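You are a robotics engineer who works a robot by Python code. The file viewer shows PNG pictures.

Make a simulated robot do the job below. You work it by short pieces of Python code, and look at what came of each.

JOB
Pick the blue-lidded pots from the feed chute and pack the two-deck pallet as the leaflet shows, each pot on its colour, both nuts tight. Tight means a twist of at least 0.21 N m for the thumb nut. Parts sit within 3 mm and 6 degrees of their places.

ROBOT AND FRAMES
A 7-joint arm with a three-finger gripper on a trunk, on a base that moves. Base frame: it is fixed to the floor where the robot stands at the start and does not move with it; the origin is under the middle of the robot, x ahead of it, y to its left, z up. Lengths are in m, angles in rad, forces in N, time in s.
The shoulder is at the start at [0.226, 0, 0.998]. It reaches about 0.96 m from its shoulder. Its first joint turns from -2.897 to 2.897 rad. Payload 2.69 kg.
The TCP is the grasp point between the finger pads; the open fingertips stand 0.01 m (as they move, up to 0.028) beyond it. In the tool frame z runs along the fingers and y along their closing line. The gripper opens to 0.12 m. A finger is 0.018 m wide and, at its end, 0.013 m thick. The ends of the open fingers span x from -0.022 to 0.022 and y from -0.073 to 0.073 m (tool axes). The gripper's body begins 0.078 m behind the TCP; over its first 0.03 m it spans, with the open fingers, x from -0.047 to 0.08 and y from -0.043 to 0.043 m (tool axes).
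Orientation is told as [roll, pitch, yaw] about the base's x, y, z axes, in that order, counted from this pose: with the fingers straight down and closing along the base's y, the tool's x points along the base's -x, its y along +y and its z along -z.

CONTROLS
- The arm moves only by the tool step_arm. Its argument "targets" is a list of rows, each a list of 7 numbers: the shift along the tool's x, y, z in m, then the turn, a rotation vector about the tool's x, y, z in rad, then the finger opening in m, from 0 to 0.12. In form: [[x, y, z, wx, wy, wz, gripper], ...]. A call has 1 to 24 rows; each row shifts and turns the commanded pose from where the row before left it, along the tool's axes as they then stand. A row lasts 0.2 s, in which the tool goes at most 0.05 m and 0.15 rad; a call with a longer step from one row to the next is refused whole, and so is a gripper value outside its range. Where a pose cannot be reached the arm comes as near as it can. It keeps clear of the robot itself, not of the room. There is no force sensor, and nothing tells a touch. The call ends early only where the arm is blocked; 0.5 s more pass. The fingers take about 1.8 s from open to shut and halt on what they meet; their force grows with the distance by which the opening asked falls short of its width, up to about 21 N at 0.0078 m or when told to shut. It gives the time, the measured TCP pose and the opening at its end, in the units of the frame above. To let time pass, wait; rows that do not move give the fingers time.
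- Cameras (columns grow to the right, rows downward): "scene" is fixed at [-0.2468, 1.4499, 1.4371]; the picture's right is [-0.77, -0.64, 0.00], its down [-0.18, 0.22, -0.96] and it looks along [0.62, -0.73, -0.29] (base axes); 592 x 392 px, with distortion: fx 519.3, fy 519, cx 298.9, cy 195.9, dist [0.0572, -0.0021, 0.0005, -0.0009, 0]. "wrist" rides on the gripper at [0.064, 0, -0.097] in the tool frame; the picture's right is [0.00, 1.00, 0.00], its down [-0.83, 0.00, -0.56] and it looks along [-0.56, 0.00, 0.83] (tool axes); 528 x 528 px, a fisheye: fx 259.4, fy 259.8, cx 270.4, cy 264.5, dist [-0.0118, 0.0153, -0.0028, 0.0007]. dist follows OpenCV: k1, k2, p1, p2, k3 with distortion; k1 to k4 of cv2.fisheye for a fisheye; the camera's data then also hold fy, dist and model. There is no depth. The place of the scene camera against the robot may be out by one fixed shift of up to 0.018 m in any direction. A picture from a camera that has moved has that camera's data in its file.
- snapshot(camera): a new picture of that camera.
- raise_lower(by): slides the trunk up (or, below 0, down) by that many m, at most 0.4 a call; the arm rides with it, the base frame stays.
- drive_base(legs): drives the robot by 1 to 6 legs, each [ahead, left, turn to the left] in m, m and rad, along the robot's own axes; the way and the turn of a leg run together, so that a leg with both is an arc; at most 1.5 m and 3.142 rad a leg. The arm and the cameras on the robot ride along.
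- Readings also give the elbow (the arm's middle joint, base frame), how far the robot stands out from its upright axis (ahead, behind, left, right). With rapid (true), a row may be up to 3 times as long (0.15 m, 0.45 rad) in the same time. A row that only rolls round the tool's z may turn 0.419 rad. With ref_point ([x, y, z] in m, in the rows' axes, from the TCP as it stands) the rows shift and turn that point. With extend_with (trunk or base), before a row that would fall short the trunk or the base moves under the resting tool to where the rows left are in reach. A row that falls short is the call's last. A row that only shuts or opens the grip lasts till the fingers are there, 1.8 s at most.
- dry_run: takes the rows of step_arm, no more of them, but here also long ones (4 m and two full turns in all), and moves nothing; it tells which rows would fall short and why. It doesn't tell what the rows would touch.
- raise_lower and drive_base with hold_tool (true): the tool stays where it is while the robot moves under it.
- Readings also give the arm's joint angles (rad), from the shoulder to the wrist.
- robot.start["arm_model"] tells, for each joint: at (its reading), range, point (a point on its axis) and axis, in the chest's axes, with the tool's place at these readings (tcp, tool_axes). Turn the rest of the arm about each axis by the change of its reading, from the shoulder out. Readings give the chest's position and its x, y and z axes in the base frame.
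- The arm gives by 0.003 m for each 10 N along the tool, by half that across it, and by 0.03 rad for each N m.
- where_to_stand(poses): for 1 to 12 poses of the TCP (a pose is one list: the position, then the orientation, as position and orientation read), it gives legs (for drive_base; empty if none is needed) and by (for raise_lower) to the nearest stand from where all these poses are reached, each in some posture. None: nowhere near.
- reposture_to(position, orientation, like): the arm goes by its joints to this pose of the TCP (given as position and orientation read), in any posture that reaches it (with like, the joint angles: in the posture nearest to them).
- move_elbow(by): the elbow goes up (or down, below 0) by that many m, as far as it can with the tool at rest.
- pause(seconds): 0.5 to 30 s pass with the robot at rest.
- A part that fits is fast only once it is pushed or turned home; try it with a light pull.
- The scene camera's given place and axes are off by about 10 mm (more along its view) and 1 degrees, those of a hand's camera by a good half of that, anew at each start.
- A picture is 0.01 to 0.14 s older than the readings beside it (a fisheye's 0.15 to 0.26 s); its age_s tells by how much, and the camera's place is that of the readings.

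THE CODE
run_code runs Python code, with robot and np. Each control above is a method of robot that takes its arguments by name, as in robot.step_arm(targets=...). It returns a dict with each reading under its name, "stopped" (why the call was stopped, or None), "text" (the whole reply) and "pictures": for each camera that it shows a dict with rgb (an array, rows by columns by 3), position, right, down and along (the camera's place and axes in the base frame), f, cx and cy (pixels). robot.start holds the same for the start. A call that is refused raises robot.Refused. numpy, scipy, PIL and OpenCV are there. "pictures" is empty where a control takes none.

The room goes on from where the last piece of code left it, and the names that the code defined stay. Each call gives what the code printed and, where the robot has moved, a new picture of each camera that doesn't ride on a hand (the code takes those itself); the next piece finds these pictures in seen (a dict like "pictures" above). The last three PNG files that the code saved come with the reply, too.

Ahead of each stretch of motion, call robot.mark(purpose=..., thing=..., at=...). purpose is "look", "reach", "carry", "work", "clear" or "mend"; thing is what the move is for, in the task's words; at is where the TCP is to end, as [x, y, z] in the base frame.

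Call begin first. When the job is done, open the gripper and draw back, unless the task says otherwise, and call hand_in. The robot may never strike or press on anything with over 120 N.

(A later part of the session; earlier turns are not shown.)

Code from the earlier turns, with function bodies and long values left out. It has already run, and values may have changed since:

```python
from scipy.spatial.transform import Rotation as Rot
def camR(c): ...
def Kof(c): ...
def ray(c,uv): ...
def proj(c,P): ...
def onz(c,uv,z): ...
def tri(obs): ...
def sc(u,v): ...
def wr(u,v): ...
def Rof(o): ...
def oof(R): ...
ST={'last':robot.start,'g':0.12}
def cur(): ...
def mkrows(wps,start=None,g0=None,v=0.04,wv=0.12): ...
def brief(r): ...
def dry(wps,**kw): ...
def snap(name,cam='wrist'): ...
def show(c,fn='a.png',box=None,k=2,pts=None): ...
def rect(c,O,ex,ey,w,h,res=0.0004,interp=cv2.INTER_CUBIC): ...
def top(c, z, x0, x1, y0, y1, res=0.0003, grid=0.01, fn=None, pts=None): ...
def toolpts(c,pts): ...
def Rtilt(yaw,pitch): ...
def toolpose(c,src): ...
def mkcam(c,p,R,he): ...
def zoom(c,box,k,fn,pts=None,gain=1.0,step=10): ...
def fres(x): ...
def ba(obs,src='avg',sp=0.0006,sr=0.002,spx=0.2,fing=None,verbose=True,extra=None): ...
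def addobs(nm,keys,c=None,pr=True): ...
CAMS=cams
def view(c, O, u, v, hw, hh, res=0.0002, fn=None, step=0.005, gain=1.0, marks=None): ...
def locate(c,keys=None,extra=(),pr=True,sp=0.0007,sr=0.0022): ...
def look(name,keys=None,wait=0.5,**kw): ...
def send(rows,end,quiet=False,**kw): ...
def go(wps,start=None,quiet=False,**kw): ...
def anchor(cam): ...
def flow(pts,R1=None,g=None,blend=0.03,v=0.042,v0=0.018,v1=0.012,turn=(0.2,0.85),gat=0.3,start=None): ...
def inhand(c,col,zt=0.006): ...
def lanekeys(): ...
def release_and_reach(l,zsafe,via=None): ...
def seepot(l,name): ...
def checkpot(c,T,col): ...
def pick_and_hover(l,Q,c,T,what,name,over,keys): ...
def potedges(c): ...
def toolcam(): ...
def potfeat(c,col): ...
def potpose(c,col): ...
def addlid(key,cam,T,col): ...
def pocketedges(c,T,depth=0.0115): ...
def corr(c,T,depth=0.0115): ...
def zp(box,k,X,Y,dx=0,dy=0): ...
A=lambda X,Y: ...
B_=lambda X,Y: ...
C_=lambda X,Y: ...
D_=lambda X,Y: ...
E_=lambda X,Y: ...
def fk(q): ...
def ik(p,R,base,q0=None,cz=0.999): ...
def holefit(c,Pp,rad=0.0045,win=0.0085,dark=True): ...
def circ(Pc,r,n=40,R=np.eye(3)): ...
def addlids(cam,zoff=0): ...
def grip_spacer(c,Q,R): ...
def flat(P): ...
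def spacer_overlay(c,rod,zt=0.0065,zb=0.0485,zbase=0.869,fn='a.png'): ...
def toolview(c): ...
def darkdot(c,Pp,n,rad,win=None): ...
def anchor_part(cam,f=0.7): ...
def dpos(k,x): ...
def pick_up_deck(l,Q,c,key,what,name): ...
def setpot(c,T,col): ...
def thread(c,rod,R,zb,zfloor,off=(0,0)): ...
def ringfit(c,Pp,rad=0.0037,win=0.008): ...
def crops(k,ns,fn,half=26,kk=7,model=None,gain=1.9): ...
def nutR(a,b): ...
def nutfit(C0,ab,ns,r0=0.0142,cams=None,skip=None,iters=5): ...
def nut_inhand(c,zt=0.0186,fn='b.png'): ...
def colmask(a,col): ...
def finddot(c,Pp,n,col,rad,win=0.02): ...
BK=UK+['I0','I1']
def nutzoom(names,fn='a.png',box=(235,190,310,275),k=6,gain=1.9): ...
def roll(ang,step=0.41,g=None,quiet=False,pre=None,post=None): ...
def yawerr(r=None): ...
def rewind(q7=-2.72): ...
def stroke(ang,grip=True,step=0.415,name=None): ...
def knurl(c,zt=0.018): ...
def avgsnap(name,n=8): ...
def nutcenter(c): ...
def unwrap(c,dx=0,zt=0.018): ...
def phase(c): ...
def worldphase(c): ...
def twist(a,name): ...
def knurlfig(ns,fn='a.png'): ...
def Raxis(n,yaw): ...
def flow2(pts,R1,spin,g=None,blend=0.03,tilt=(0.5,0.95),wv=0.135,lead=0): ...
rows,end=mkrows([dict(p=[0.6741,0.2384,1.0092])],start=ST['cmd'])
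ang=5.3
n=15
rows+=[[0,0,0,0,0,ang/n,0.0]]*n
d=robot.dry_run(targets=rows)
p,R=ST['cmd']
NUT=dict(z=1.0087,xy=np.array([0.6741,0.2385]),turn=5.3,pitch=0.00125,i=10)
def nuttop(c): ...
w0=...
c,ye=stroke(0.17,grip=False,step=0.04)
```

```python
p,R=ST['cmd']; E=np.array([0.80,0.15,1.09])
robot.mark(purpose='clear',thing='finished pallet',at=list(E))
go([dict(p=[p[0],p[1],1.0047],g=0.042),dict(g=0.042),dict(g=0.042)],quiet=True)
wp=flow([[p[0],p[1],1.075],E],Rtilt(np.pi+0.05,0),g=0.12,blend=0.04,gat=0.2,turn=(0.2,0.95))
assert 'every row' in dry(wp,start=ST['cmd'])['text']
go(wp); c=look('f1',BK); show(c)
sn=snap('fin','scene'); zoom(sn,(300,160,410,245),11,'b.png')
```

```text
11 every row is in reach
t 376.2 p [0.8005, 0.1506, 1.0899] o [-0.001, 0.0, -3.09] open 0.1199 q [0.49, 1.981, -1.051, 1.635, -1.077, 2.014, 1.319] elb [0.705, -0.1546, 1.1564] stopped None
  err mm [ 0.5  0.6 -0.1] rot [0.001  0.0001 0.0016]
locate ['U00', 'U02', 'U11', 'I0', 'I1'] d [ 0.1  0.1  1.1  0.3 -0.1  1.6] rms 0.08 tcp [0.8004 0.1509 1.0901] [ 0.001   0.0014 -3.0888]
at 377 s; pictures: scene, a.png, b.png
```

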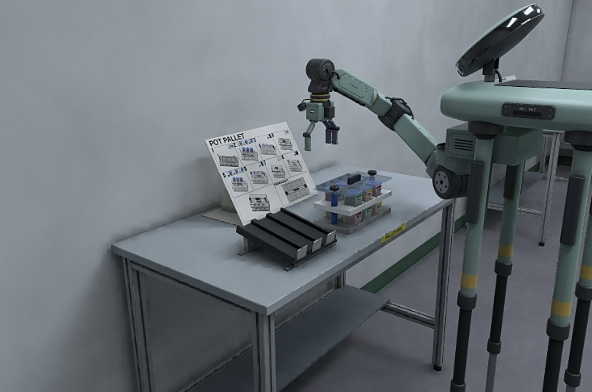

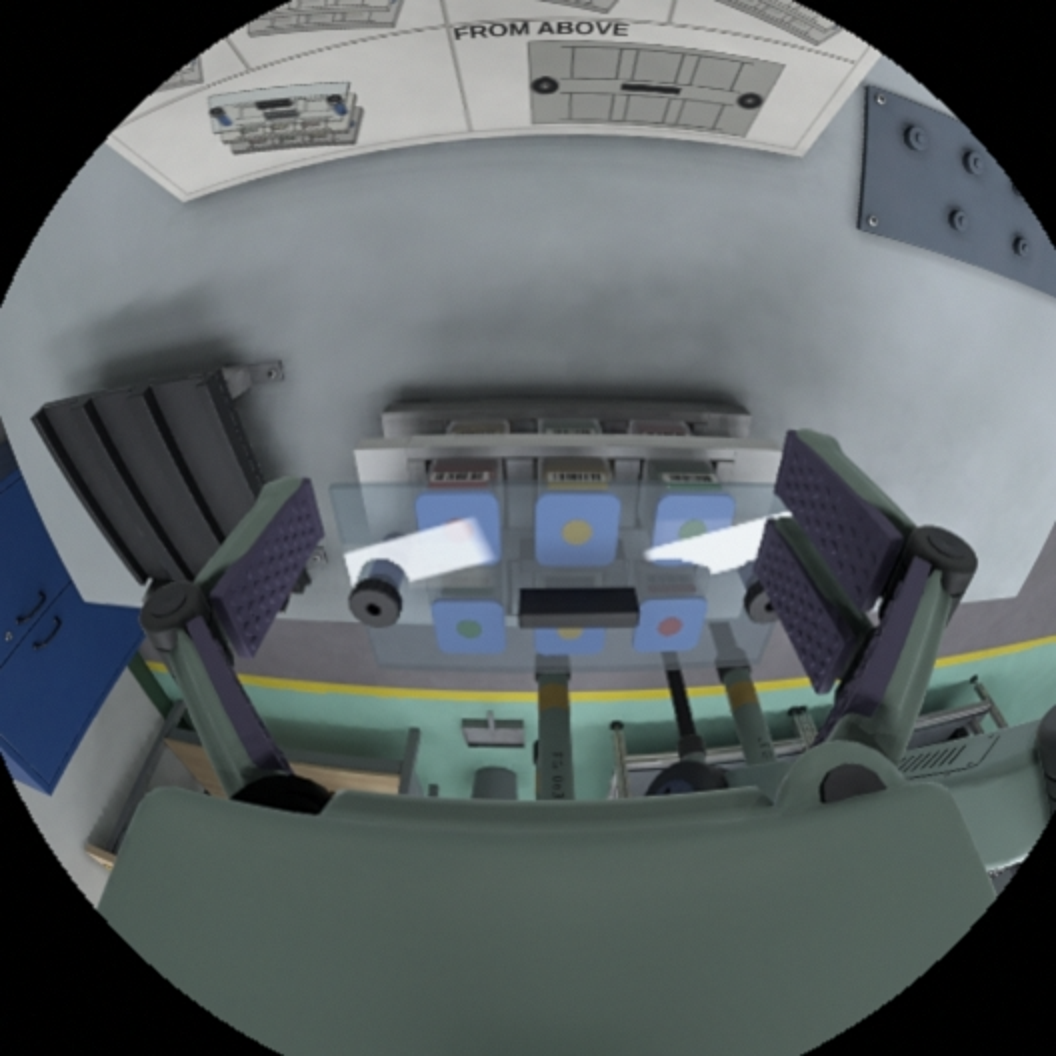

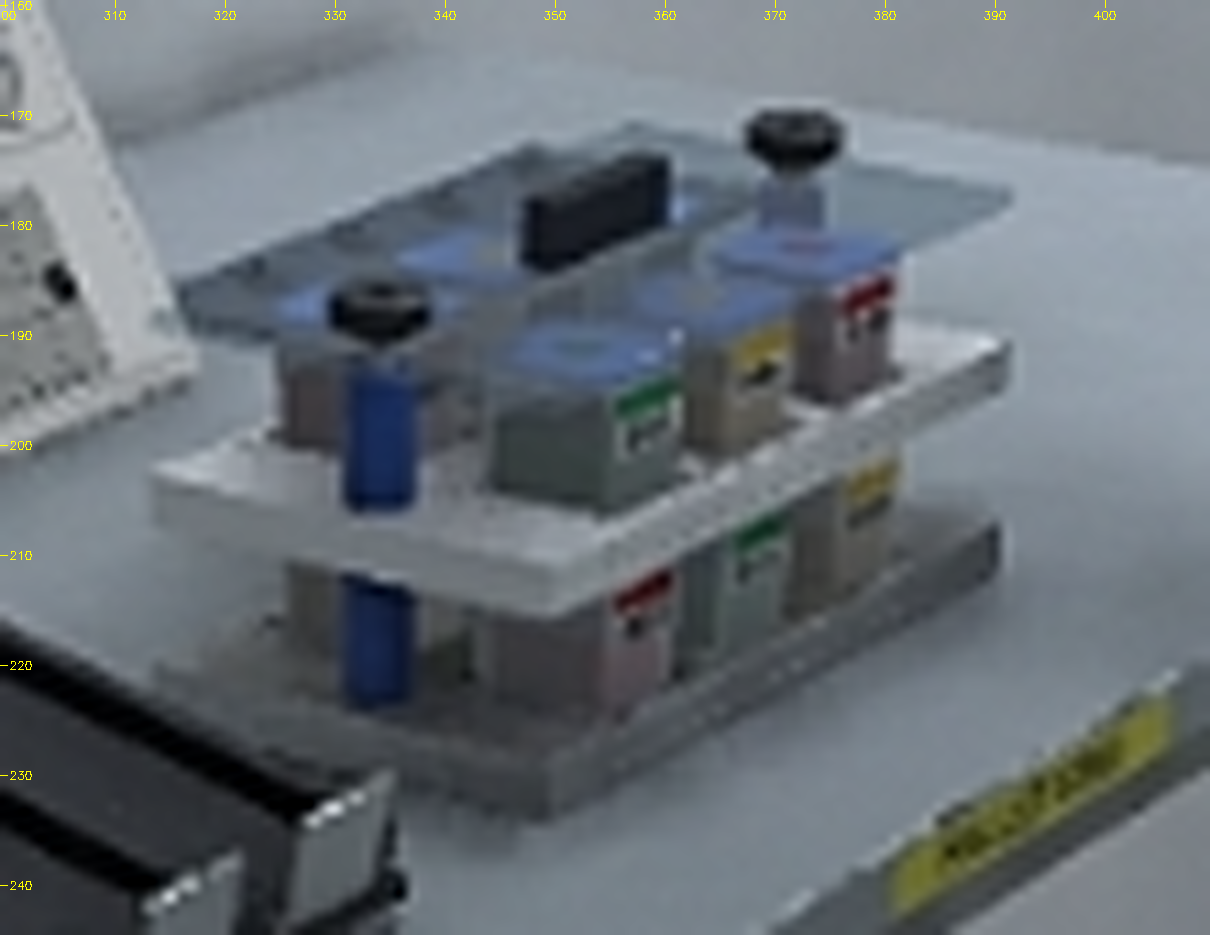

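```python
from PIL import Image
r = robot.snapshot(camera="scene")
im = Image.fromarray(r["pictures"]["scene"]["rgb"])
im.resize((im.width*2, im.height*2), Image.LANCZOS).save("final_scene.png")
r2 = robot.snapshot(camera="wrist")
im2 = Image.fromarray(r2["pictures"]["wrist"]["rgb"])
im2.resize((im2.width*2, im2.height*2), Image.LANCZOS).save("final_wrist.png")
print(r2["text"][:800])
```

```text
taken
at 377 s; pictures: final_scene.png, final_wrist.png
```

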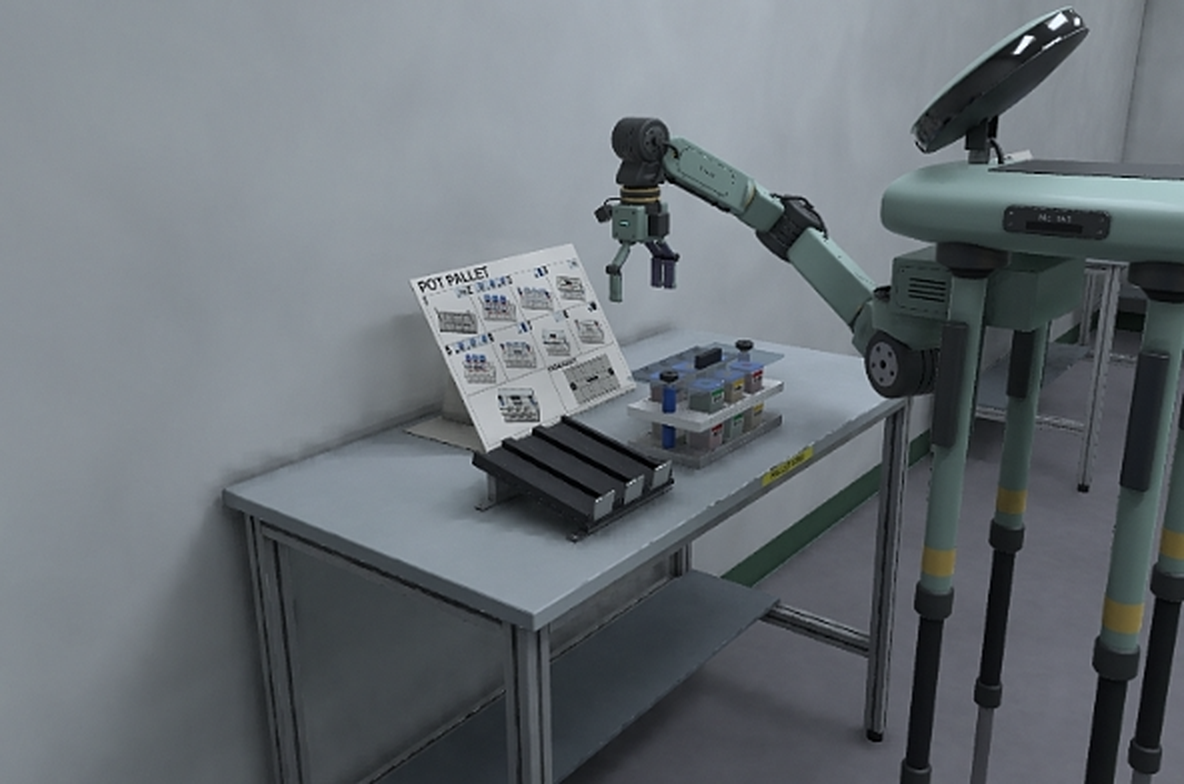

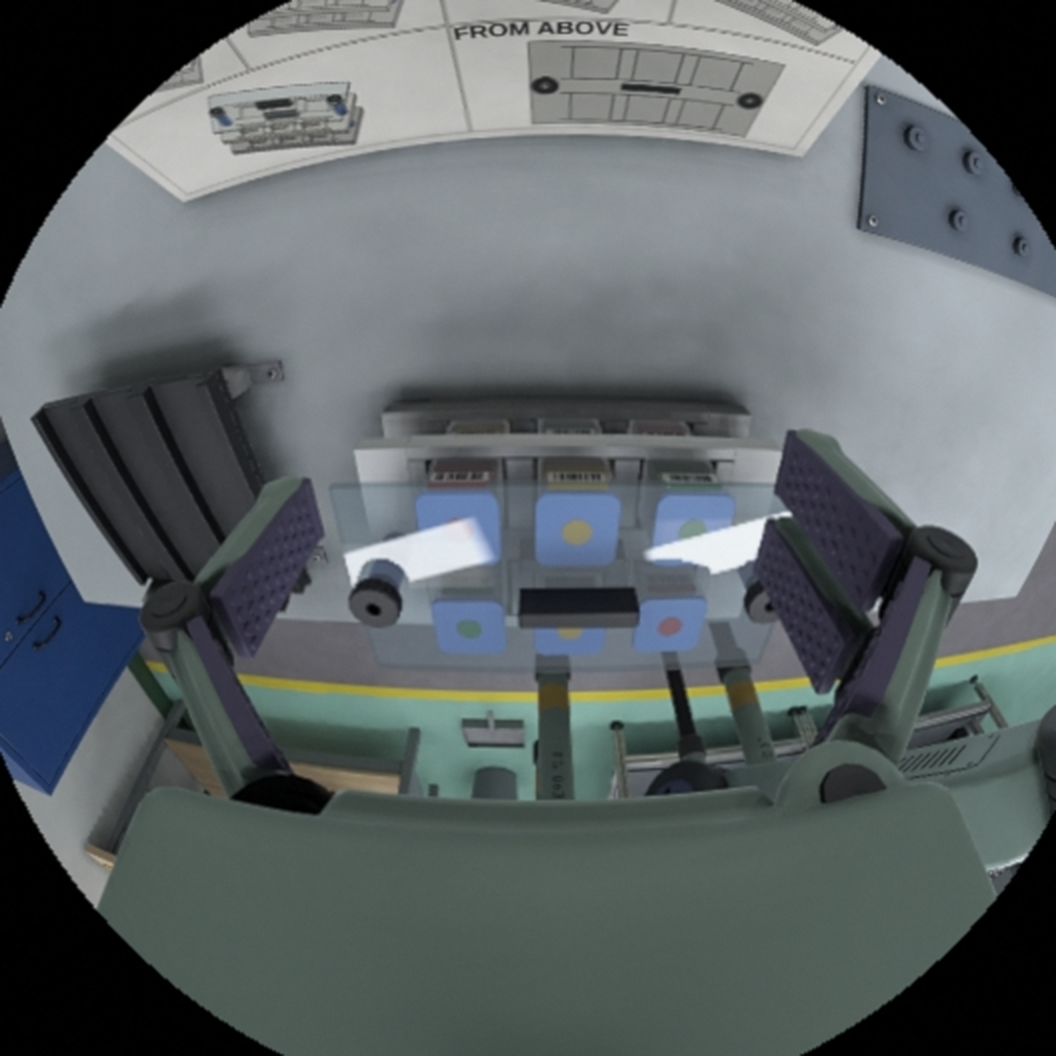

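Request:
hand_in()

```text
Handed in.
```

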